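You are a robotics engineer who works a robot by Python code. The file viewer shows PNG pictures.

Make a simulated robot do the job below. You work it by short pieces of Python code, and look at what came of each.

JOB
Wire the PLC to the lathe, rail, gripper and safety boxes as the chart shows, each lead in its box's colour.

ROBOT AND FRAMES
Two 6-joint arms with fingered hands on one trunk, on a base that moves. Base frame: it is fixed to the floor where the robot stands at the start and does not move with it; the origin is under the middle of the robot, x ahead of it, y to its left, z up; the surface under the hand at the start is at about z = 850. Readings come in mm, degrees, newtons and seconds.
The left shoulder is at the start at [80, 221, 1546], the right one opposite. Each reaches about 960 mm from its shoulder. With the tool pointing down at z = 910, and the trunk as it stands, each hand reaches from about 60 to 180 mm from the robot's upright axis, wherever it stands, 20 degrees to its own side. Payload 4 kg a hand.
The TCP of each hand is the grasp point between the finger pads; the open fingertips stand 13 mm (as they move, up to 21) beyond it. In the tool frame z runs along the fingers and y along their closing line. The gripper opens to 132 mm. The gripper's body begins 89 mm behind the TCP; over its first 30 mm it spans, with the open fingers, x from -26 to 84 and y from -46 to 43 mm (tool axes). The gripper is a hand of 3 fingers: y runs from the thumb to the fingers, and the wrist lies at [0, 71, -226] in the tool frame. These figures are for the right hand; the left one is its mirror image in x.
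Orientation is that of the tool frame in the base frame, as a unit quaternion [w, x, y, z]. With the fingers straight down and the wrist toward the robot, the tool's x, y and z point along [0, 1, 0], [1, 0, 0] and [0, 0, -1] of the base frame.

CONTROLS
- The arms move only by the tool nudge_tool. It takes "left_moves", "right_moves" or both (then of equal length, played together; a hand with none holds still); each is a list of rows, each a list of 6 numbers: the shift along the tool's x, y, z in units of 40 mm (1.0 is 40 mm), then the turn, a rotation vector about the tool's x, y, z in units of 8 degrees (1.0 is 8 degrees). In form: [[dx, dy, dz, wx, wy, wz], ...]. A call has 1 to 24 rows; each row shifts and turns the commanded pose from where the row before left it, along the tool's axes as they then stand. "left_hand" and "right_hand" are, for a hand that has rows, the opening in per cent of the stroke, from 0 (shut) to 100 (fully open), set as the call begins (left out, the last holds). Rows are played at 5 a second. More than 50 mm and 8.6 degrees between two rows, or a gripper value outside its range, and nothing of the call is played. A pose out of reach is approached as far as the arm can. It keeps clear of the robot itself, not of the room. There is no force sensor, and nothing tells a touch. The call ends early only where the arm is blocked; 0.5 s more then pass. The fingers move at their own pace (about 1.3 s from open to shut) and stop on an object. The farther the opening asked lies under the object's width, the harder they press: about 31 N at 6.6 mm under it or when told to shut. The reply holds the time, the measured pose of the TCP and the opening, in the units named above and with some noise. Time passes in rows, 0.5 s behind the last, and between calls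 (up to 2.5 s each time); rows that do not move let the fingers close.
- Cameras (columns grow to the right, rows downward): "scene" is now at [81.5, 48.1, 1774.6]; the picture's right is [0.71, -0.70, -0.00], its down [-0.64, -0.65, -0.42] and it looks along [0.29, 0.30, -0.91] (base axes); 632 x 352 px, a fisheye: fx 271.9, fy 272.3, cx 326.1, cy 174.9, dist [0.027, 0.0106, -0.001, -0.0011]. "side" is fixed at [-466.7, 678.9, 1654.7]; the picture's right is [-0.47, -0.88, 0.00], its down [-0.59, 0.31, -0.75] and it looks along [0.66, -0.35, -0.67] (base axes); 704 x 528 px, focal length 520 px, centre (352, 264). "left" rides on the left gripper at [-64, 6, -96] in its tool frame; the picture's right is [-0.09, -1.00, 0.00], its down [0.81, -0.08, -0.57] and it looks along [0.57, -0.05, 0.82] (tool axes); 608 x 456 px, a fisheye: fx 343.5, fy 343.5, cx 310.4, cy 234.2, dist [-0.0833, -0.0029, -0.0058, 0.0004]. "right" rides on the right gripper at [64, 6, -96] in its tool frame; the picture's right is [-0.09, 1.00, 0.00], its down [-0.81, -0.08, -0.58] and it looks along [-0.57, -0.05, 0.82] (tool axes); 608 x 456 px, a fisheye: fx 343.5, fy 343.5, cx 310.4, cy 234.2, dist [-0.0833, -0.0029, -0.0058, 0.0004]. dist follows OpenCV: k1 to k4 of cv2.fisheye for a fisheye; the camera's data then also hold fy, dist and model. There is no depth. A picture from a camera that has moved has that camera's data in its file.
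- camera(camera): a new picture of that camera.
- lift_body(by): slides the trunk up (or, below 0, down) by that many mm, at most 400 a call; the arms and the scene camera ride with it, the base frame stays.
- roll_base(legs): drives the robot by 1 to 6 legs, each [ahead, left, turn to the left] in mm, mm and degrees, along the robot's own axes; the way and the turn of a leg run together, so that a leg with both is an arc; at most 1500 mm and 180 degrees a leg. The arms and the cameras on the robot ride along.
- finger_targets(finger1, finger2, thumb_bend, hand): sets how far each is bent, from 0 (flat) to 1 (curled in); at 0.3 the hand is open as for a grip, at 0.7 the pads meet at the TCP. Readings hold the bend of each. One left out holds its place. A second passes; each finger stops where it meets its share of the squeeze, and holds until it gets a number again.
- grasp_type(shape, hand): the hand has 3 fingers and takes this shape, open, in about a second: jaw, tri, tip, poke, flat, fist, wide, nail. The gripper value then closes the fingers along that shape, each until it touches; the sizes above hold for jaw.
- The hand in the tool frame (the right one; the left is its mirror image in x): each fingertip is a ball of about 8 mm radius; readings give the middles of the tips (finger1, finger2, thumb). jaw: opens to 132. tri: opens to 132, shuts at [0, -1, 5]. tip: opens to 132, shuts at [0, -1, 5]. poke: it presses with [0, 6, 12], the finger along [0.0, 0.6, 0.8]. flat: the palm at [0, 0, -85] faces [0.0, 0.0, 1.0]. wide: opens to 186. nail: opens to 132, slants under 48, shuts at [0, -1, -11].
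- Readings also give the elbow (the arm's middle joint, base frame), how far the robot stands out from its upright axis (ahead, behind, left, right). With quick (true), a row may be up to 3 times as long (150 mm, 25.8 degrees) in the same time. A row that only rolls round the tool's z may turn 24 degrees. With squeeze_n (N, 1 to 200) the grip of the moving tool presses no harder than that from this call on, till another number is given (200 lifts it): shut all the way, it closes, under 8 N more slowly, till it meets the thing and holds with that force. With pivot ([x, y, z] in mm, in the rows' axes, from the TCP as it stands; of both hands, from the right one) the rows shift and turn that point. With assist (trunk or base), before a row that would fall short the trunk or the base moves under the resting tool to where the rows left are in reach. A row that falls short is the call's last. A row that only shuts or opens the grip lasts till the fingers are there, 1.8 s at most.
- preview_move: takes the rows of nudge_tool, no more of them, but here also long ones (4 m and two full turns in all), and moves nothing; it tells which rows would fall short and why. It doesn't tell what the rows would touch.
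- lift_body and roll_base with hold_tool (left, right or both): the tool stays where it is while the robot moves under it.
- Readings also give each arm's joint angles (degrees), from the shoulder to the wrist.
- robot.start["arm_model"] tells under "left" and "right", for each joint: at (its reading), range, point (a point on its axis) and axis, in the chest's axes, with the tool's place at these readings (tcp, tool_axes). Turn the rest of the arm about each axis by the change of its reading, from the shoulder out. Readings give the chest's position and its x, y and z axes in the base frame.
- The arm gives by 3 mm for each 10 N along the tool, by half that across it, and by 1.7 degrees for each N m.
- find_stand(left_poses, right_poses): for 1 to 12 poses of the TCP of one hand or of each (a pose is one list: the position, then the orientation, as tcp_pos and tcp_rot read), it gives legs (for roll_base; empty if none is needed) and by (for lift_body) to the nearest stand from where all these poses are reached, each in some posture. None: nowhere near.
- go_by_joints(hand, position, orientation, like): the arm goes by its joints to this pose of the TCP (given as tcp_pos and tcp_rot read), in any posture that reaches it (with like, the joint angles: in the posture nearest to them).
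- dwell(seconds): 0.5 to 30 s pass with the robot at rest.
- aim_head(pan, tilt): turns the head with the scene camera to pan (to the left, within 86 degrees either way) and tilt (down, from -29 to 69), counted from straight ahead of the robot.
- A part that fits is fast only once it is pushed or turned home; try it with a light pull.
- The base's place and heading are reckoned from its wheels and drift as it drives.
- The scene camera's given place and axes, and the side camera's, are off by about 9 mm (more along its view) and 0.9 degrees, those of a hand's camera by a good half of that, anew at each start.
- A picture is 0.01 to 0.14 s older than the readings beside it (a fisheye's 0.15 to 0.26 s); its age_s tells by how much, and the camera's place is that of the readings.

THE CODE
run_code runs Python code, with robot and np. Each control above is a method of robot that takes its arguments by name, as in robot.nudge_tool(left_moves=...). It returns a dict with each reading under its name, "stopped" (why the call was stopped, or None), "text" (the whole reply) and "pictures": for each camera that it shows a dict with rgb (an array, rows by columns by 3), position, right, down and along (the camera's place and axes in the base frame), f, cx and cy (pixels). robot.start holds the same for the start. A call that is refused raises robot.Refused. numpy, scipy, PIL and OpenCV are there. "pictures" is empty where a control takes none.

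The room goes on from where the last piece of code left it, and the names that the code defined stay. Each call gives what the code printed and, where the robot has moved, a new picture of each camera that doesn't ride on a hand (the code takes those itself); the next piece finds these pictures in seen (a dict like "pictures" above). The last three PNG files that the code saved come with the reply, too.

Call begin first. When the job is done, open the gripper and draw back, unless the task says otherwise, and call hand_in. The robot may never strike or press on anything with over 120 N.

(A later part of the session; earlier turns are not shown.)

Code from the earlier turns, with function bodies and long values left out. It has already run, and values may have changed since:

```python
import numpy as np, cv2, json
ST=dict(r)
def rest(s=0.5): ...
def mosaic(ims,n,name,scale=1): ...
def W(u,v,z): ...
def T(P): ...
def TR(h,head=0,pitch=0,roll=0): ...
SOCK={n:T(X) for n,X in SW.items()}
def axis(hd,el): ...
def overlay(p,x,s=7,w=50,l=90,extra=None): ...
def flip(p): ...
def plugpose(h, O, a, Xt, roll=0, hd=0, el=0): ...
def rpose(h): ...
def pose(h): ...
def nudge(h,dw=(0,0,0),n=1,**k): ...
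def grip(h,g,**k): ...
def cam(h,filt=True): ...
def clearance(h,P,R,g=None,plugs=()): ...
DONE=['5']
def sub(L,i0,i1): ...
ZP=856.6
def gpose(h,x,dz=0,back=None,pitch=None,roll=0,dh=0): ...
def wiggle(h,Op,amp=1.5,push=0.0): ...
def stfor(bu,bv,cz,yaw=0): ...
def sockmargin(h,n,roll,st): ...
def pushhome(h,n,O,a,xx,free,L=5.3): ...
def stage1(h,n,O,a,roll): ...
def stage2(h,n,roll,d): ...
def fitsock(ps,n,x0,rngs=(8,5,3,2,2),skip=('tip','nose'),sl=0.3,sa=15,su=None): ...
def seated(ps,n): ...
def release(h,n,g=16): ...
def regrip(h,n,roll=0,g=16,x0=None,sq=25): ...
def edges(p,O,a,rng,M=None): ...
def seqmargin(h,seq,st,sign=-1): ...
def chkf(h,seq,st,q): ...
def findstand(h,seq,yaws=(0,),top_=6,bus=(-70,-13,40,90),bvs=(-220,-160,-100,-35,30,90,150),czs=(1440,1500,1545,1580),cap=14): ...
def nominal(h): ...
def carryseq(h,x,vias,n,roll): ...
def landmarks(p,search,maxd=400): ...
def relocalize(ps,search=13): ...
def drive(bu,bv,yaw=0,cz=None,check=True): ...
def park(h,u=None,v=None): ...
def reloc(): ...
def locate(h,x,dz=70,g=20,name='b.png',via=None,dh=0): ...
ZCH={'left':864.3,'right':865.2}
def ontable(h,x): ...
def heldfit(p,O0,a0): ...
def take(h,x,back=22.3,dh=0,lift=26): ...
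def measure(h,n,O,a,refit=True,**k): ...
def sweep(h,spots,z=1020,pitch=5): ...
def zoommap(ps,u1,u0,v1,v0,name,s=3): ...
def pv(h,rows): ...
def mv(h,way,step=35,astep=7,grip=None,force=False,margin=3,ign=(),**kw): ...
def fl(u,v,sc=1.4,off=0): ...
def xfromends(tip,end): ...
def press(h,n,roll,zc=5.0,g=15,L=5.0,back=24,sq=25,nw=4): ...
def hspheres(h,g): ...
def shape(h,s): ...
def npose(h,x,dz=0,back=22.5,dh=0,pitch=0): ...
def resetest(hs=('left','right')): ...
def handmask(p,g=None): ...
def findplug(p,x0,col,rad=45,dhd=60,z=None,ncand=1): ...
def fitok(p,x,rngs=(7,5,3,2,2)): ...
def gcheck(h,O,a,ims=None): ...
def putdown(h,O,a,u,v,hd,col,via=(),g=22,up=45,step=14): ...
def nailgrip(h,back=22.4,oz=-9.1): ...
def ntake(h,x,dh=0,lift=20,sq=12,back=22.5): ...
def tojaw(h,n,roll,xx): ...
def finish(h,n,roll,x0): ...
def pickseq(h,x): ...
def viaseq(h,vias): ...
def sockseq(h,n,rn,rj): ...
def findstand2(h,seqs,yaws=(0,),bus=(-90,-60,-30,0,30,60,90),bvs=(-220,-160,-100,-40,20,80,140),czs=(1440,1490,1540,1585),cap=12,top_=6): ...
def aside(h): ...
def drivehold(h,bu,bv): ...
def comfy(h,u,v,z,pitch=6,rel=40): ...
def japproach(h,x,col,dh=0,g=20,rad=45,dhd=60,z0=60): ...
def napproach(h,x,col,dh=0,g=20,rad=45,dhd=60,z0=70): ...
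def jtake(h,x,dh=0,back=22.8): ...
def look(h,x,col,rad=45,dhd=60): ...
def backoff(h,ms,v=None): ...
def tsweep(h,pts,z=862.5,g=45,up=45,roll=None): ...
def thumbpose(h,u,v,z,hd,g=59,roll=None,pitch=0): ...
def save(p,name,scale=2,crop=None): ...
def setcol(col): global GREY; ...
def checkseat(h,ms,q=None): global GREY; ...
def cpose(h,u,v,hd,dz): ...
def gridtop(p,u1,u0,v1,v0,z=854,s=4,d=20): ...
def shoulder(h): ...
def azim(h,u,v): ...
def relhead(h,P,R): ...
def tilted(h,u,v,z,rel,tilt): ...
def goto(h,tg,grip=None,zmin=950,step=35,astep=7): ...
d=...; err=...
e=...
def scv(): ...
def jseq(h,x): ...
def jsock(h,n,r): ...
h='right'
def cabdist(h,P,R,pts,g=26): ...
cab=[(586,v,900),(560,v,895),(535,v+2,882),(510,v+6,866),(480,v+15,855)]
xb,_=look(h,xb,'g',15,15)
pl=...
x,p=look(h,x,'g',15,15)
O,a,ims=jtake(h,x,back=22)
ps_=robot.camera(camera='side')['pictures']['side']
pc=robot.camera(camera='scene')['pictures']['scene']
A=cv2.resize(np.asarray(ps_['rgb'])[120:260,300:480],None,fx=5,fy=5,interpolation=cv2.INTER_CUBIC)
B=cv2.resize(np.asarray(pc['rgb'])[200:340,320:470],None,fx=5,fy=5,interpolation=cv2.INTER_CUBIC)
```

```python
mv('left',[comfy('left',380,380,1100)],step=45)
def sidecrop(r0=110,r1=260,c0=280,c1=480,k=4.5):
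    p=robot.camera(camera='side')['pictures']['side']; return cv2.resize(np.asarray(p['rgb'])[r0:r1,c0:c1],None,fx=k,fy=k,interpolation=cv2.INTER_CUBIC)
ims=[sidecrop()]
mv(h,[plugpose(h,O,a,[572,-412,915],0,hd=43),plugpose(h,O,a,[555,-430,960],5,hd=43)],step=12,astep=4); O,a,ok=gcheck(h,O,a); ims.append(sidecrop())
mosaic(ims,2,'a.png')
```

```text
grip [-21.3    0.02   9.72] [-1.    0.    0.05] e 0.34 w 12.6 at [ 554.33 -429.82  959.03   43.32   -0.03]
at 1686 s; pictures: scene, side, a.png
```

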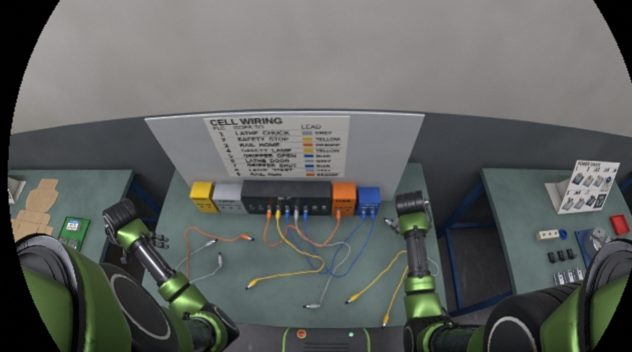

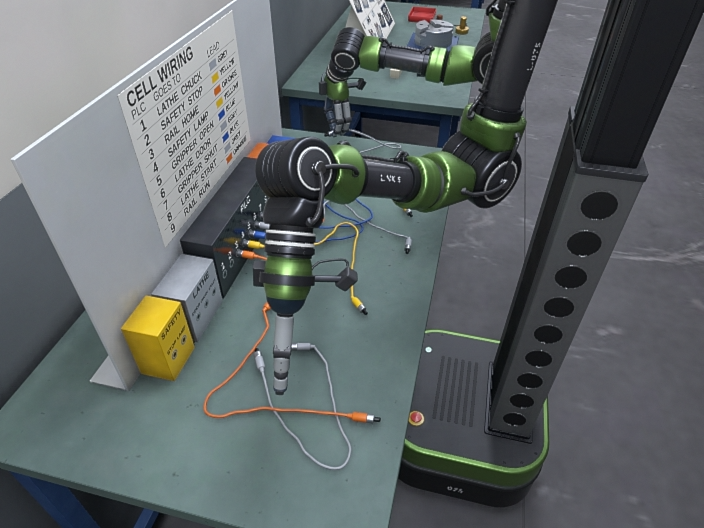

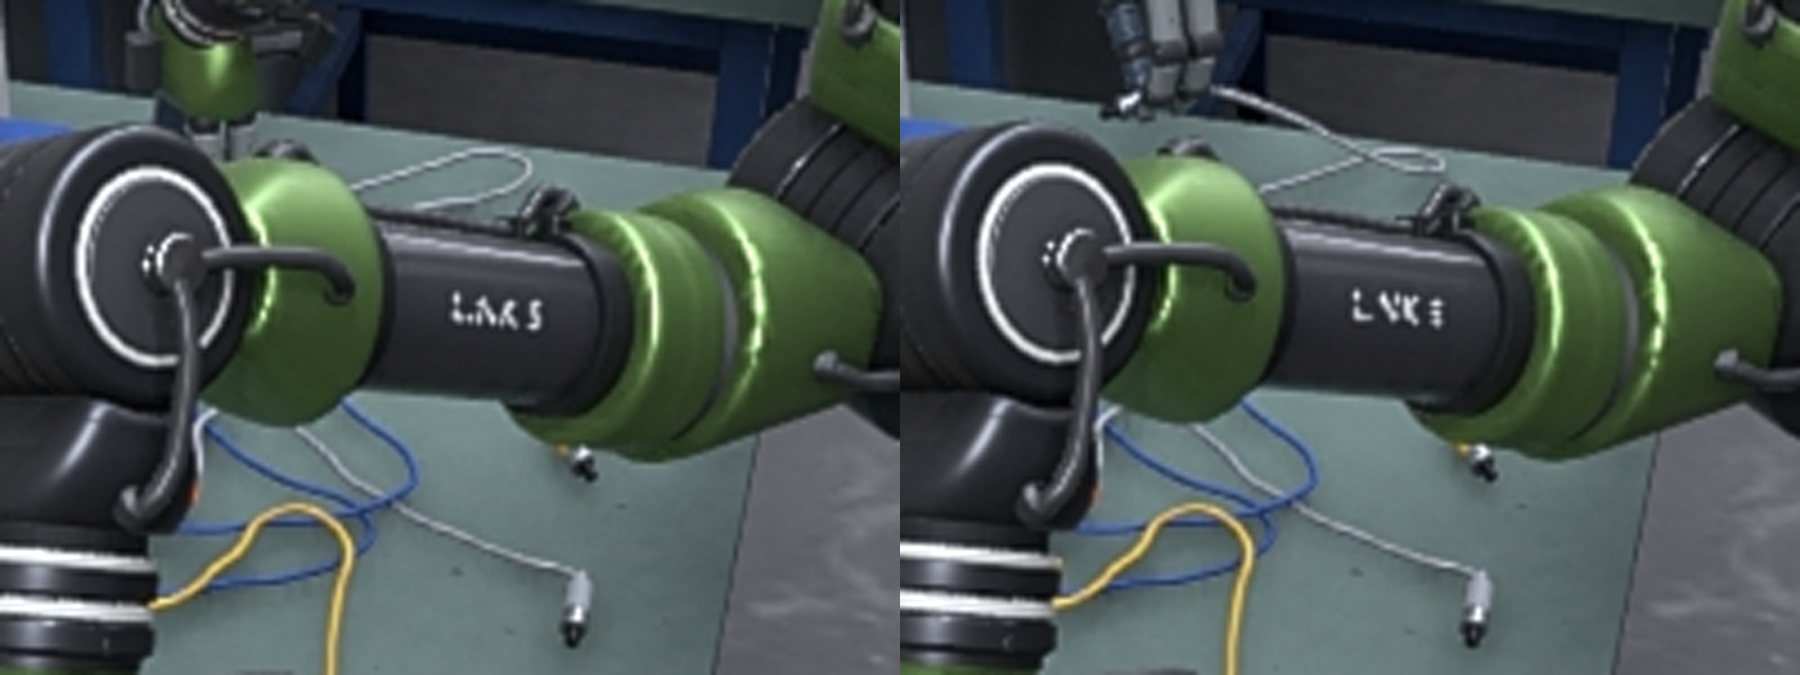

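```python
aside('left')
mv(h,[plugpose(h,O,a,[560,-400,1020],15,hd=40),plugpose(h,O,a,[570,-320,1020],20,hd=35)],step=12,astep=4); O,a,ok=gcheck(h,O,a); ims=[sidecrop()]
if ok:
    mv(h,[plugpose(h,O,a,[575,-240,995],22,hd=25)],step=12,astep=4); O,a,ok=gcheck(h,O,a); ims.append(sidecrop())
mosaic(ims,2,'a.png')
```

```text
grip [-21.22  -0.48   9.54] [-1.   -0.02  0.05] e 0.27 w 11.0 at [ 569.22 -321.53 1020.9    33.89    0.24]
  grip [-20.96  -0.7    9.43] [-1.   -0.02  0.05] e 0.53 w 11.0 at [ 575.89 -239.95  995.66   25.21    0.07]
at 1695 s; pictures: scene, side, a.png
```

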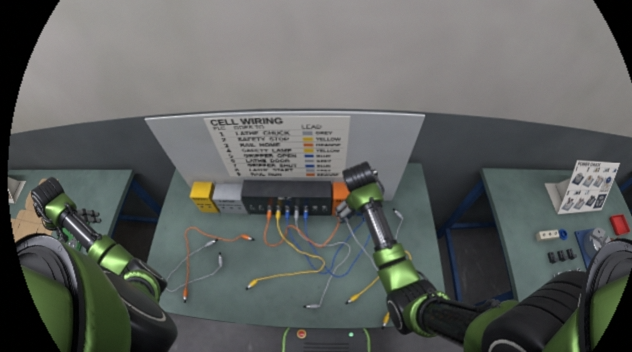

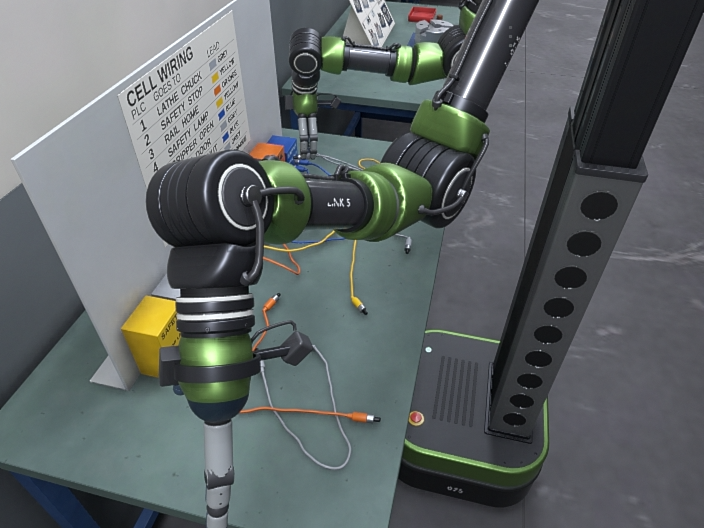

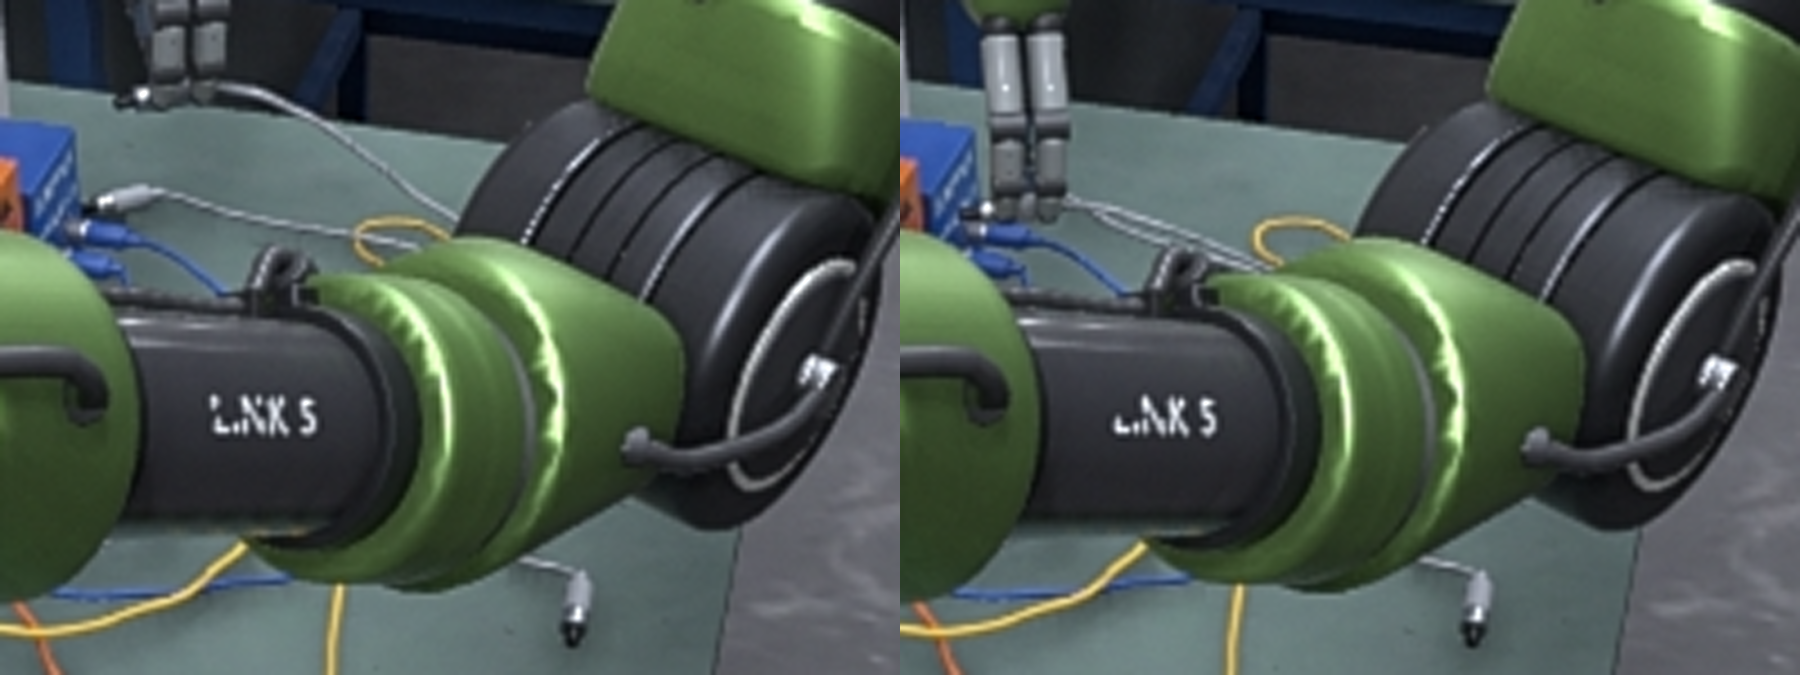

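```python
mv('left',[comfy('left',380,380,1100),comfy('left',380,40,1040,pitch=10,rel=55)],step=45); rest(); pl_=cam('left')
mosaic([sidecrop(),gridtop(pl_,640,190,-100,-620,s=1.6,d=50)],2,'a.png')
```

```text
Traceback (most recent call last):
  File "code196", line 1, in <module>
    mv('left',[comfy('left',380,380,1100),comfy('left',380,40,1040,pitch=10,rel=55)],step=45); rest(); pl_=cam('left')
    ~~^^^^^^^^^^^^^^^^^^^^^^^^^^^^^^^^^^^^^^^^^^^^^^^^^^^^^^^^^^^^^^^^^^^^^^^^^^^^^^^^^^^^^^^
  File "code80", line 14, in mv
    if bad: raise RuntimeError('preview: '+t.split('\n')[0])
            ^^^^^^^^^^^^^^^^^^^^^^^^^^^^^^^^^^^^^^^^^^^^^^^^
RuntimeError: preview: left hand would fall short: row 13, 14, 15, 16 (row 13: the arm would meet the robot's body; short by 22.0 mm and 4.0 degrees; another posture of the arm reaches the last pose; with assist the robot looks for a place from which the rows are in reach)
at 1695 s; pictures: scene, side
```

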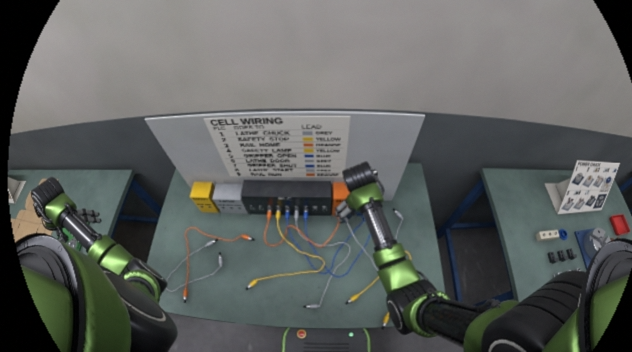

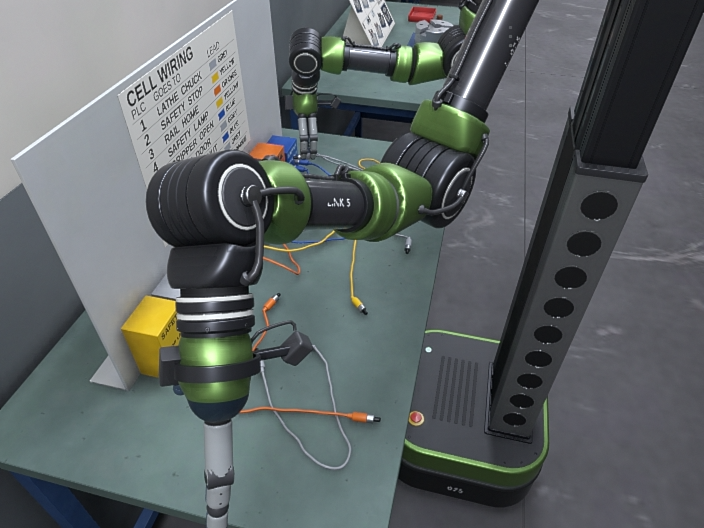

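```python
mv('left',[comfy('left',400,380,1100),comfy('left',420,60,1040)],step=45); rest(); pl_=cam('left')
mosaic([sidecrop(),gridtop(pl_,640,190,-100,-620,s=1.6,d=50)],2,'a.png')
```

```text
at 1699 s; pictures: scene, side, a.png
```

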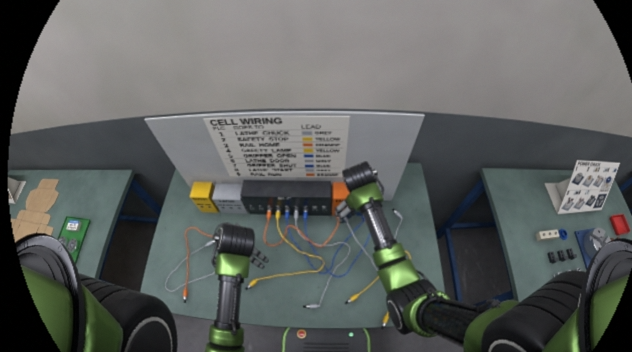

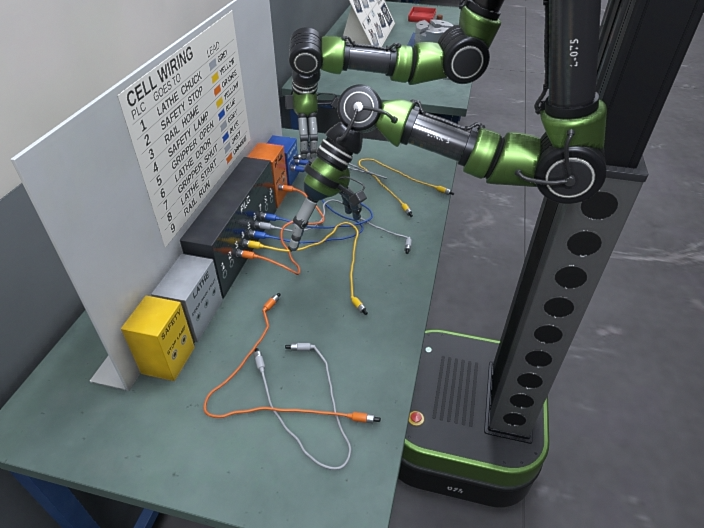

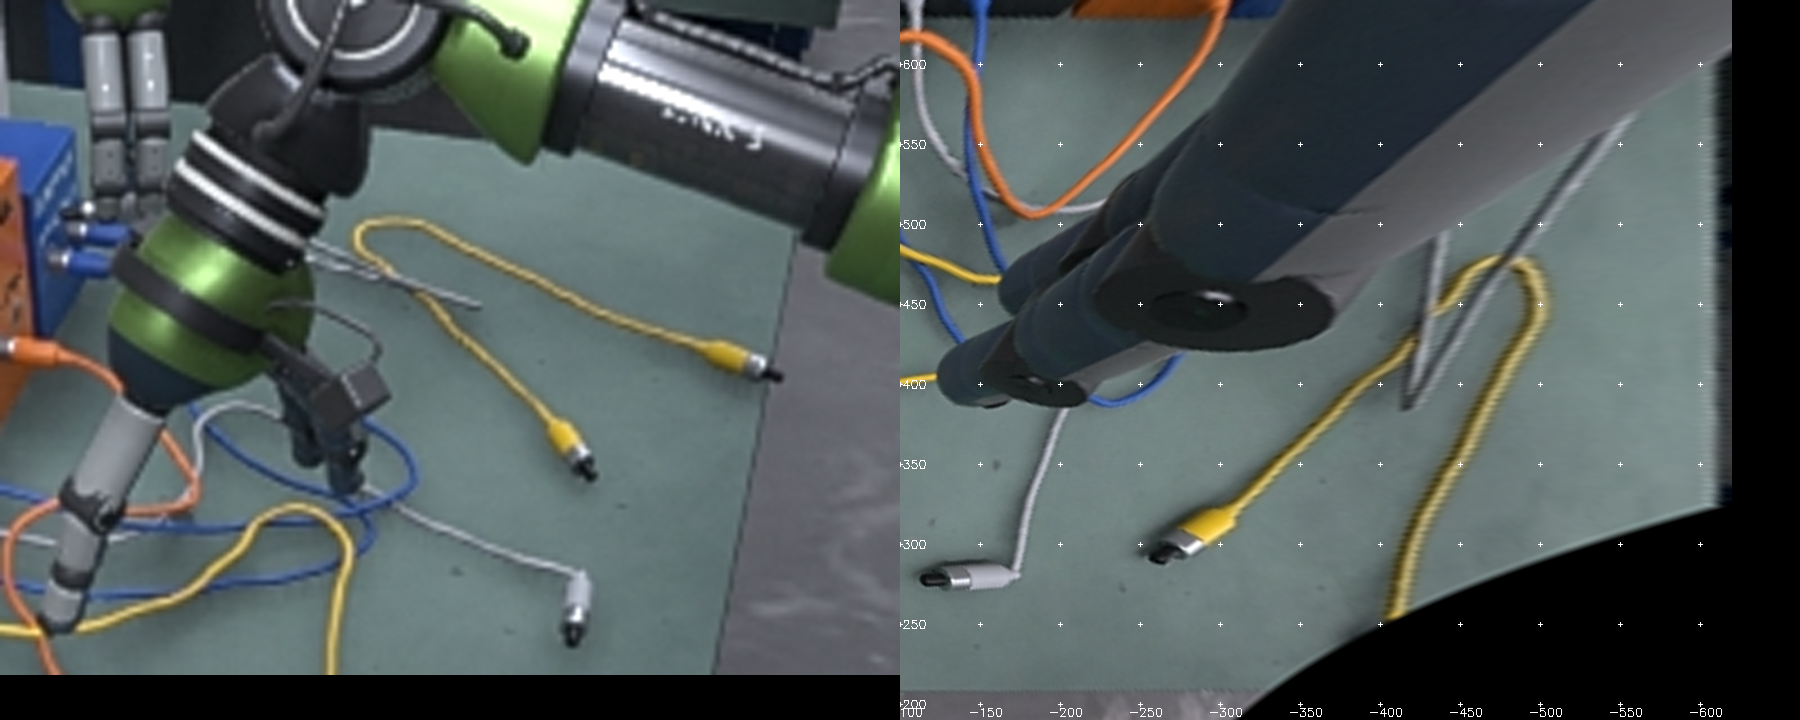

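```python
mv('left',comfy('left',400,170,1060))
n='8'; roll=20
mv(h,[plugpose(h,O,a,[572,-185,955],roll,hd=12),plugpose(h,O,a,SOCK[n]+[-60,-2,10],roll)],step=12,astep=4); ims=[]; O,a,ok=gcheck(h,O,a,ims); print(ok)
mosaic([flip(cam(h))]+ims,2,'a.png')
```

```text
grip [-20.62  -0.17   9.61] [-1.    0.    0.05] e 0.29 w 11.1 at [ 571.93 -147.84  909.94    1.07   -0.12]
True
at 1704 s; pictures: scene, side, a.png
```

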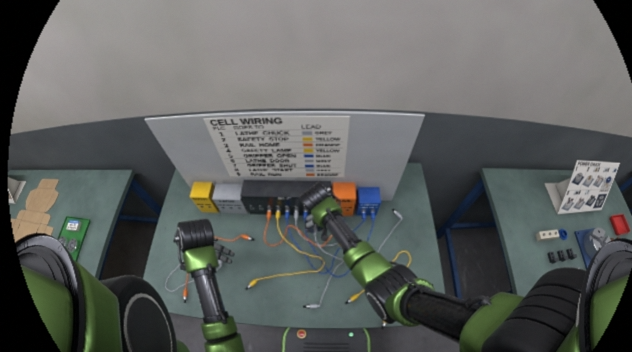

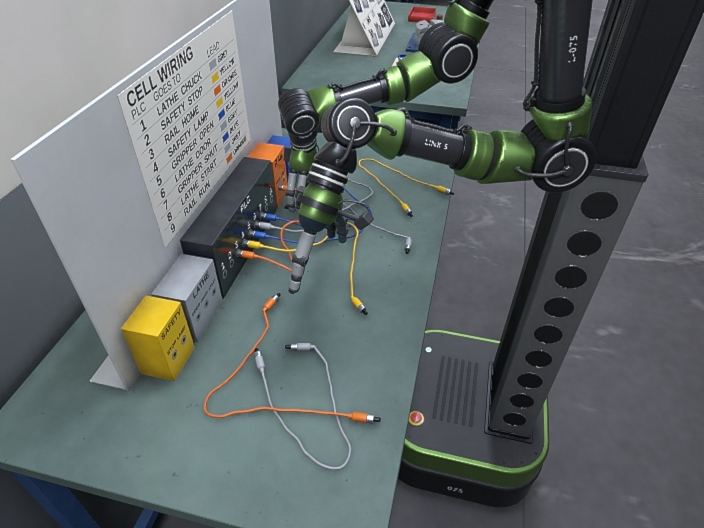

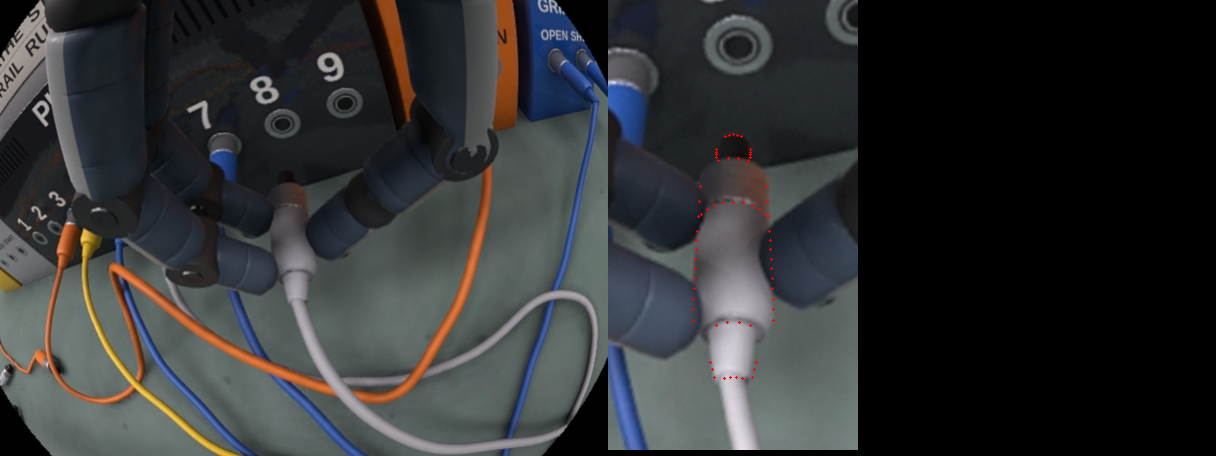

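```python
q,x,err,O,a,d,ims=stage1(h,n,O,a,roll); print(err,d); mosaic(ims,3,'a.png')
```

```text
8 err [-40.05  -1.12  -0.6   -0.78   0.17] O [-20.25  -0.86   9.34] a [-0.01  0.05] e 0.33 ['1', '8', '9', 'RUN', 't2', 't3', 't4', 't7', 't8', 't9', 'tOPEN'] (array([ 1.6 ,  0.37, -0.07]), 0.14, array([0.09, 0.09, 0.19])) w 11.7
8 err [-26.22   0.94   0.64  -0.22   0.13] O [-20.46  -0.73   9.4 ] a [-0.01  0.05] e 0.41 ['1', '8', '9', 'RUN', 't2', 't3', 't4', 't8', 't9', 'tRUN'] (array([1.18, 0.33, 0.45]), 0.13, array([0.09, 0.08, 0.16])) w 11.8
8 err [-16.99  -0.45   0.59  -0.25   0.17] O [-20.42  -0.76   9.39] a [-0.01  0.05] e 0.36 ['1', 'RUN', 't3', 't4', 't8', 't9', 'tRUN'] (array([ 0.63,  0.12, -0.02]), 0.16, array([0.11, 0.09, 0.14])) w 11.8
8 err [-13.86  -0.08  -0.41  -0.24   0.14] O [-20.39  -0.7    9.4 ] a [-0.01  0.05] e 0.32 ['1', 'RUN', 't3', 't4', 't8', 't9', 'tRUN'] (array([ 1.11, -0.07, -0.47]), 0.17, array([0.11, 0.09, 0.13])) w 11.8
8 err [-13.85   0.03  -0.31  -0.06   0.06] O [-19.99  -0.7    9.38] a [-0.01  0.05] e 0.32 ['1', 'RUN', 't3', 't4', 't8', 't9', 'tRUN'] (array([-0.1 , -0.33, -0.25]), 0.17, array([0.11, 0.08, 0.13])) w 11.8
    lag [-1.59  0.1   0.1   0.02 -0.08] progress 0.01
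8 err [-11.14   0.64   0.68  -5.     0.16] O [-18.86  -0.33   9.45] a [-0.09  0.02] e 0.51 ['1', 'RUN', 't3', 't4', 't8', 't9', 'tRUN'] (array([1.51, 0.44, 0.33]), 0.19, array([0.11, 0.08, 0.13])) w 12.1
    lag [ 0.26  0.34  1.09 -0.01  0.02] progress 2.71
8 err [-10.62   0.3    0.26  -3.61   0.16] O [-18.69  -0.28   9.46] a [-0.07  0.03] e 0.41 ['1', 'RUN', 't3', 't4', 't5', 't8', 't9', 'tRUN'] (array([ 0.89,  0.03, -0.19]), 0.16, array([0.1 , 0.08, 0.12])) w 0.0
Traceback (most recent call last):
  File "code199", line 1, in <module>
    q,x,err,O,a,d,ims=stage1(h,n,O,a,roll); print(err,d); mosaic(ims,3,'a.png')
                      ~~~~~~^^^^^^^^^^^^^^
  File "code67", line 16, in stage1
    q,x,err,d,im3=more_in(h,n,O,a,free,goal=-7.9,maxlag=2.7); ims+=im3[-1:]
                  ~~~~~~~^^^^^^^^^^^^^^^^^^^^^^^^^^^^^^^^^^^
  File "code59", line 5, in more_in
    nudge(h,(d0,0,0),n=2,contact=True); rest(); q,x,err,O2,a2=measure(h,n,O,a,sp=2); ims.append(crop(q))
                                                              ~~~~~~~^^^^^^^^^^^^^^
  File "code78", line 5, in measure
    if ST[h+'_grip_width']<8.5: raise RuntimeError('grip width low: plug slipping')
                                ^^^^^^^^^^^^^^^^^^^^^^^^^^^^^^^^^^^^^^^^^^^^^^^^^^^
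RuntimeError: grip width low: plug slipping
at 1714 s; pictures: scene, side
```

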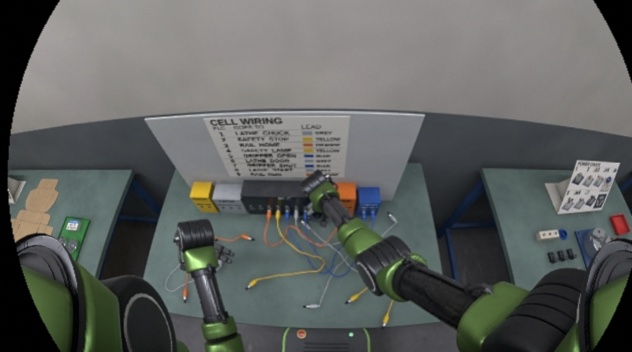

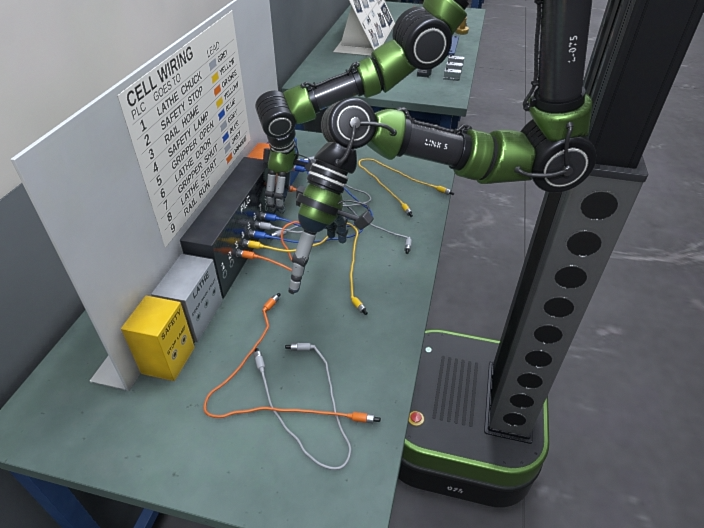

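```python
p=cam(h); save(flip(p),'a.png',2); print(ST[h+'_grip_width'],T(pose(h)[0]))
```

```text
0.0 [ 602.67 -147.34  908.06]
at 1714 s; pictures: a.png
```

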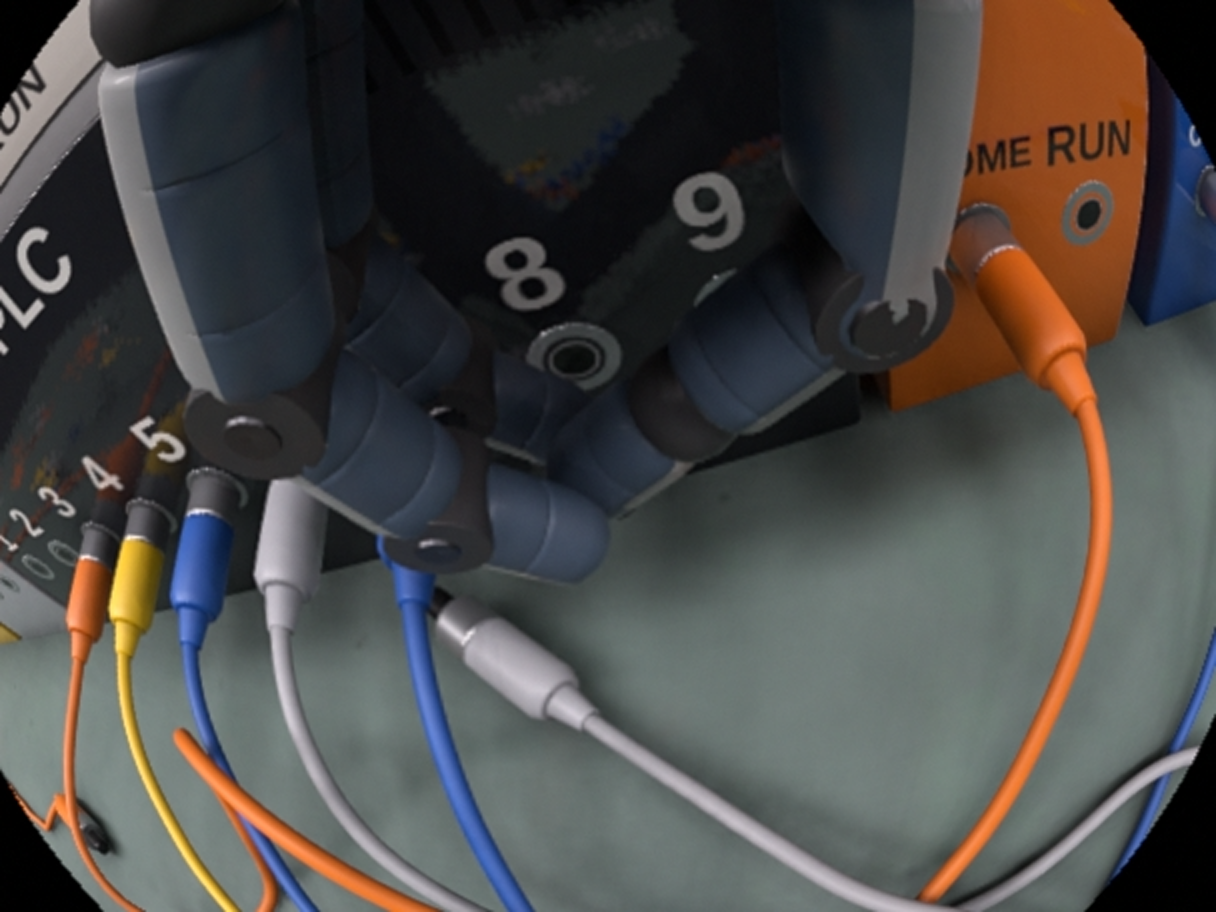

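```python
nudge(h,(-25,-8,22),n=3); grip(h,20)
mv(h,(W(560,-175,965),TR(h,30,5)),step=20); rest(); p=cam(h)
xx_,sc_=findplug(p,np.array([612,-112,ZP,40,0.]),'g',35,40); xx_,e=fitok(p,xx_); print(xx_,sc_,e)
mosaic([gridtop(p,660,440,-20,-330,z=854,s=3,d=20),overlay(p,xx_)],2,'a.png')
```

```text
Traceback (most recent call last):
  File "code201", line 3, in <module>
    xx_,sc_=findplug(p,np.array([612,-112,ZP,40,0.]),'g',35,40); xx_,e=fitok(p,xx_); print(xx_,sc_,e)
            ~~~~~~~~^^^^^^^^^^^^^^^^^^^^^^^^^^^^^^^^^^^^^^^^^^^
  File "code109", line 22, in findplug
    if s_<1.0: raise RuntimeError(f'plug not found {out[0]}')
               ^^^^^^^^^^^^^^^^^^^^^^^^^^^^^^^^^^^^^^^^^^^^^^
RuntimeError: plug not found (0.686999988079071, np.float64(625.0), np.float64(-112.0), np.float64(0.0))
at 1718 s; pictures: scene, side
```

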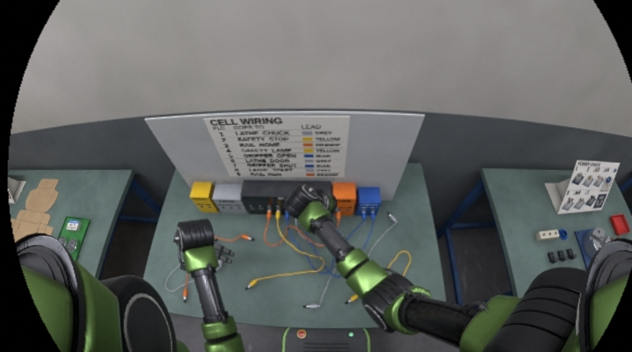

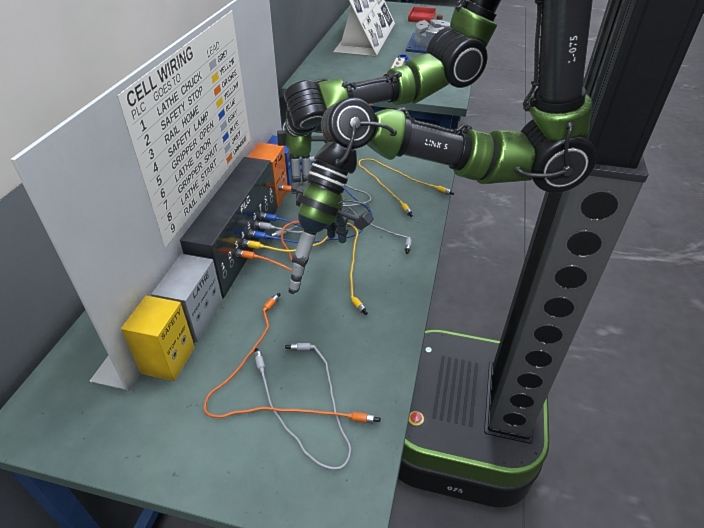

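```python
mv(h,(W(545,-185,985),TR(h,30,5)),step=20,grip=100); rest(1.0); p=cam(h); p['g']=132
ps=[p]+sweep(h,[(470,-290),(470,-420)])
zoommap(ps,660,330,-20,-520,'a.png',s=3.4); save(flip(p),'b.png',2)
```

```text
at 1725 s; pictures: scene, side, a.png, b.png
```

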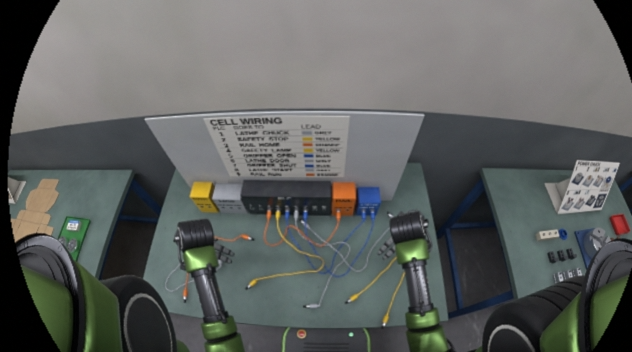

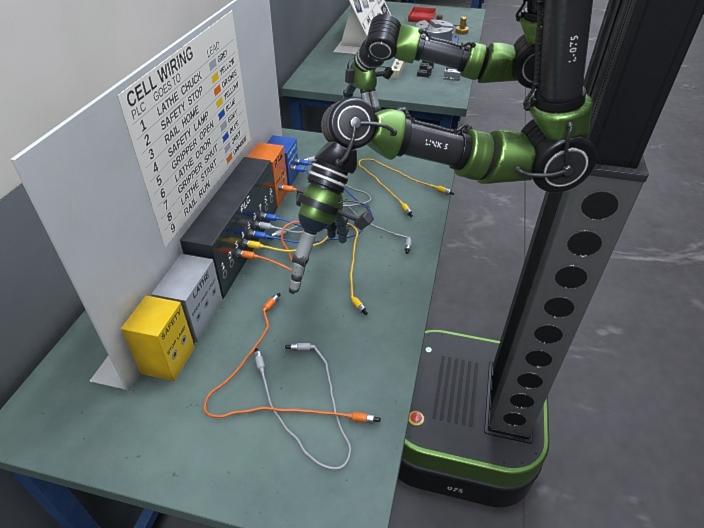

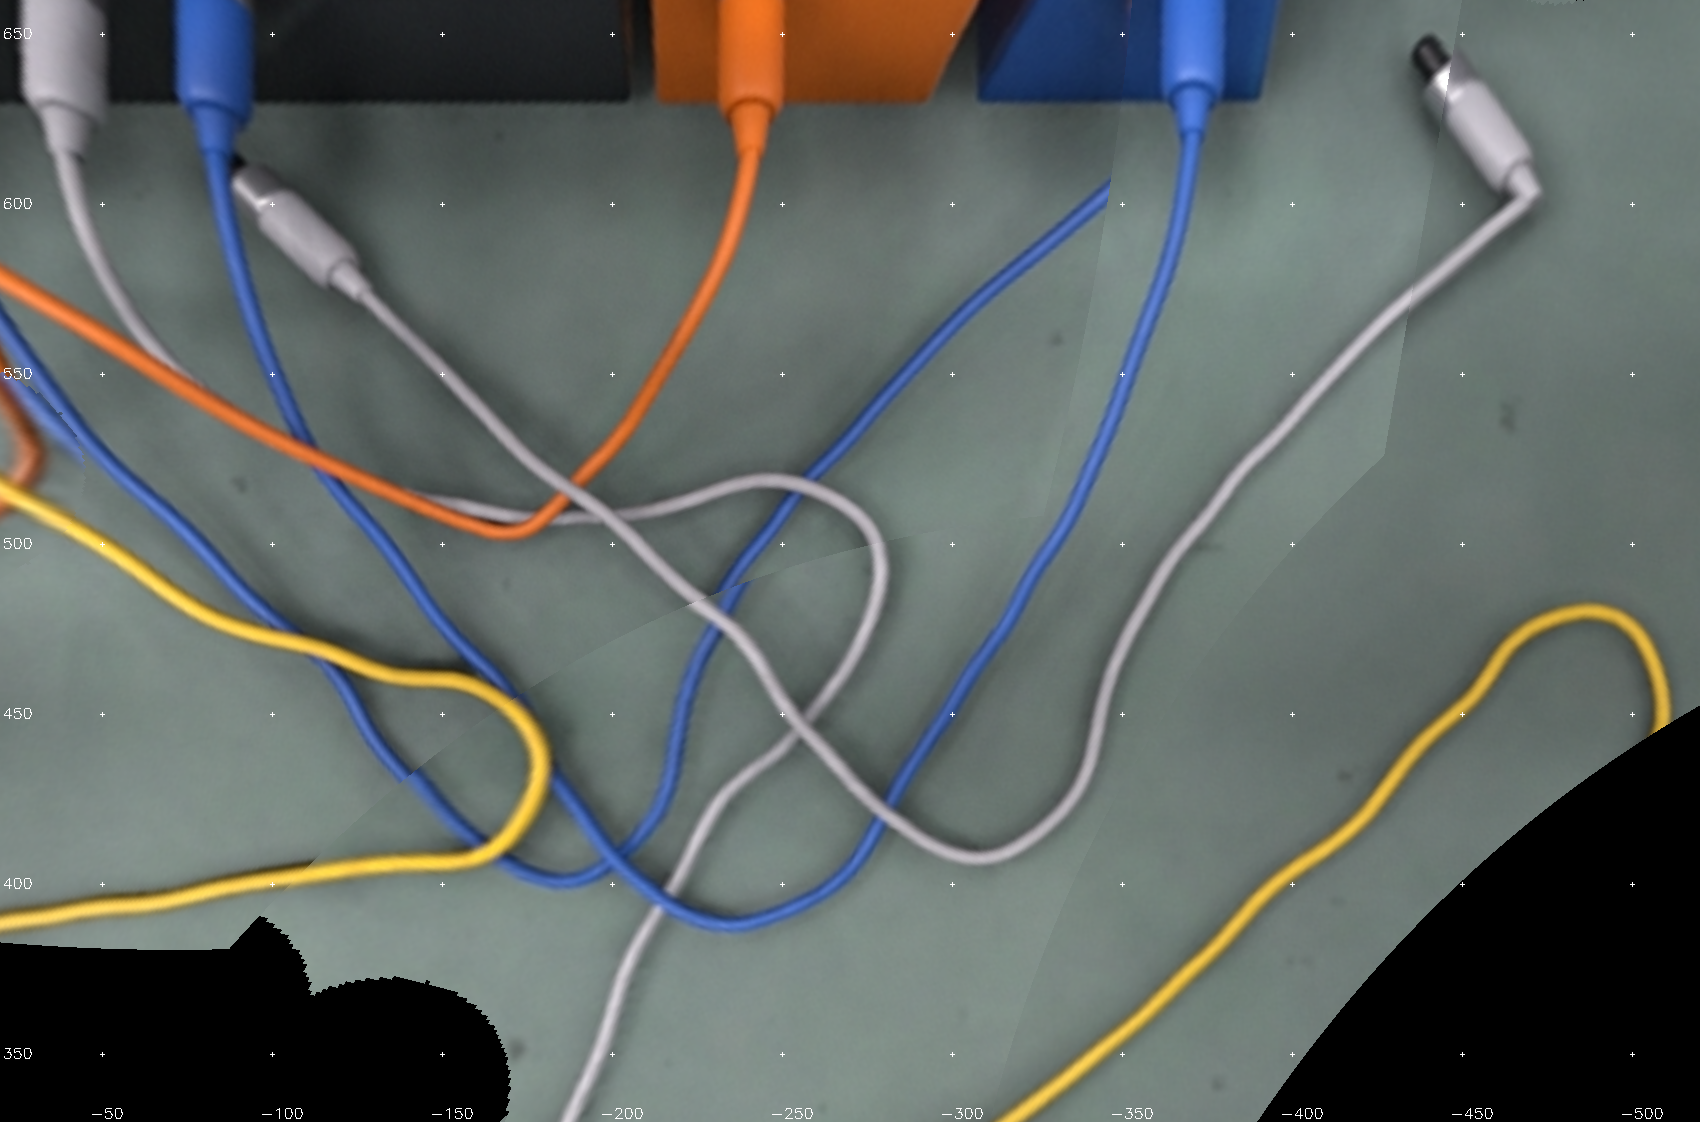

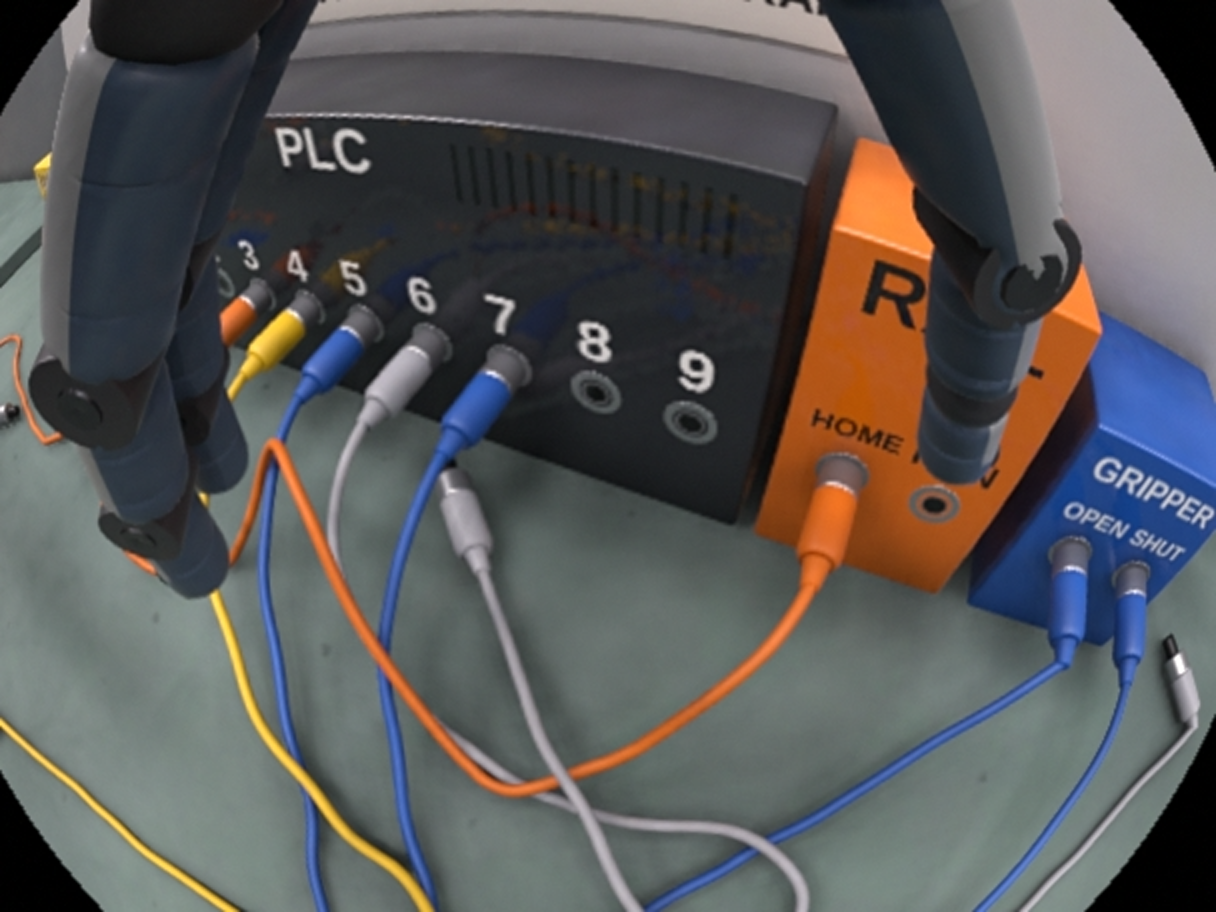

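```python
xc=np.array([549,-153,ZP,45,0.])
goto(h,gpose(h,xc,70,back=0),grip=13); rest(); p1=cam(h)
mv(h,gpose(h,xc,42,back=0),step=15); rest(); p2=cam(h)
mosaic([gridtop(p1,630,470,-80,-240,z=859,s=4,d=20),gridtop(p2,630,470,-80,-240,z=859,s=4,d=20),flip(p2)],3,'a.png')
```

```text
at 1730 s; pictures: scene, side, a.png
```

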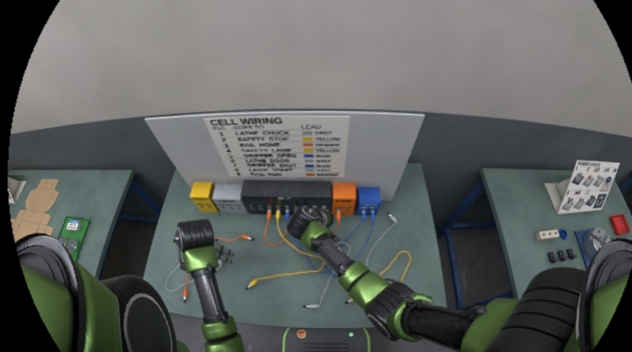

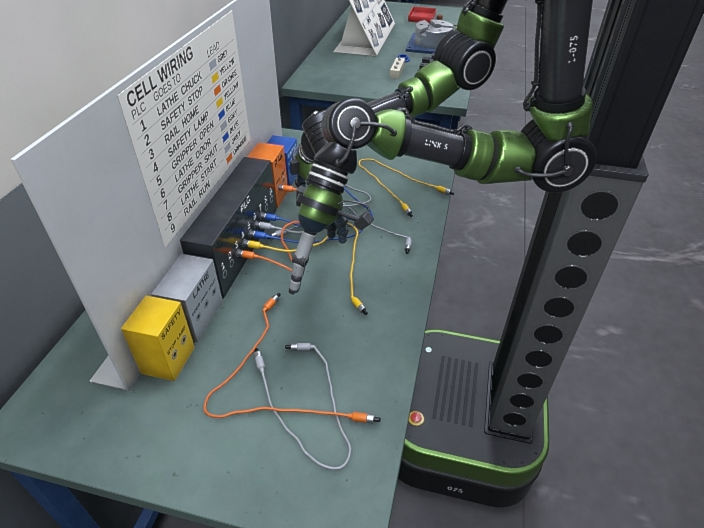

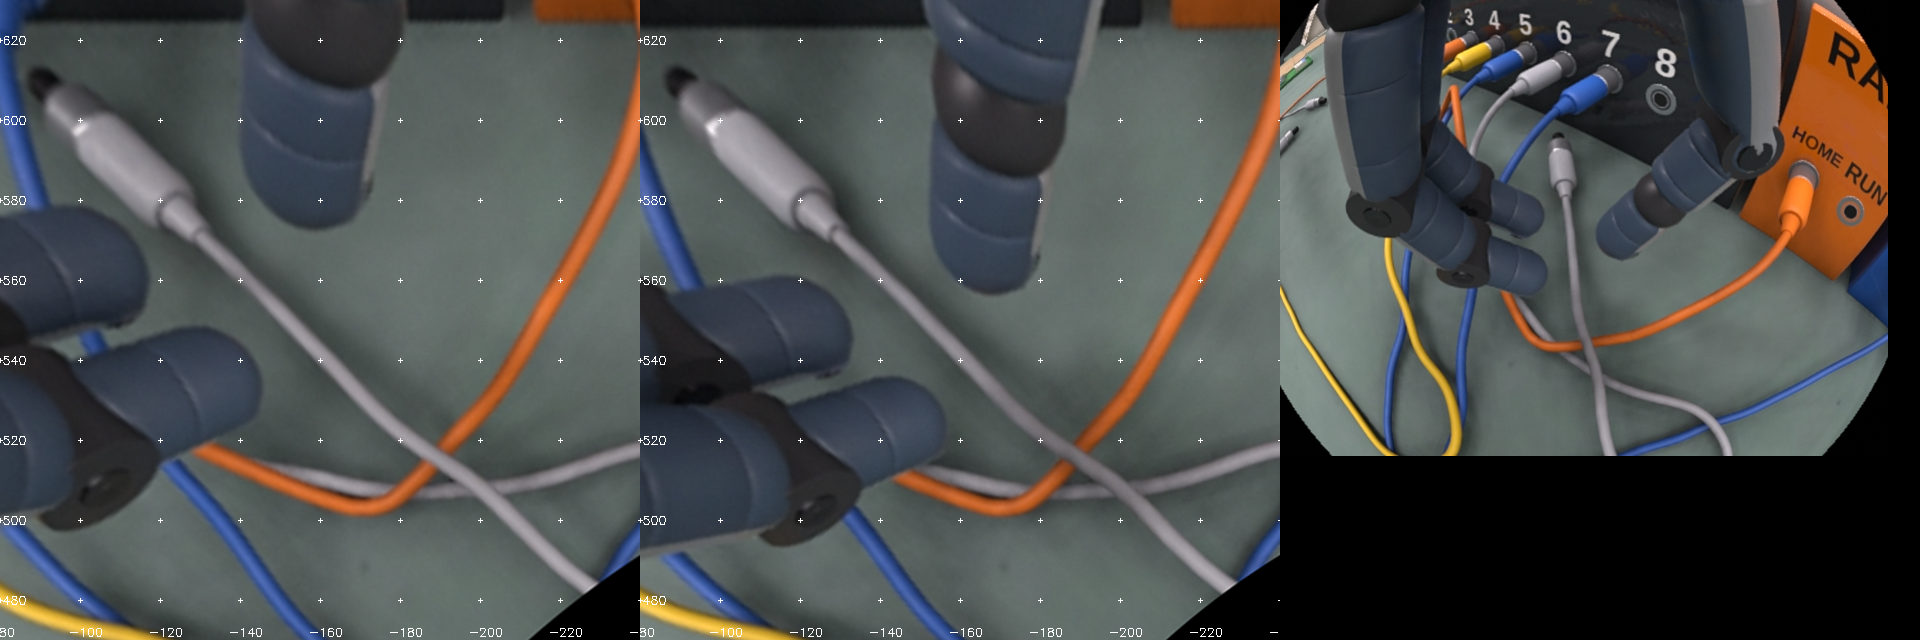

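```python
xc=np.array([543,-156,ZP,46,0.])
mv(h,gpose(h,xc,18,back=0.01),step=12); rest(); p1=cam(h)
P,R=gpose(h,xc,0,back=0.01); P[2]=ZCH[h]-0.5; mv(h,(P,R),step=4,contact=True,margin=0); rest(); p2=cam(h); print(T(rpose(h)[0]),ZCH)
mosaic([cv2.resize(flip(p1)[100:400,130:480],None,fx=2.5,fy=2.5),cv2.resize(flip(p2)[100:400,130:480],None,fx=2.5,fy=2.5)],2,'a.png')
```

```text
[ 543.07 -156.02  865.7 ] {'left': 864.3, 'right': 865.2}
at 1734 s; pictures: scene, side, a.png
```

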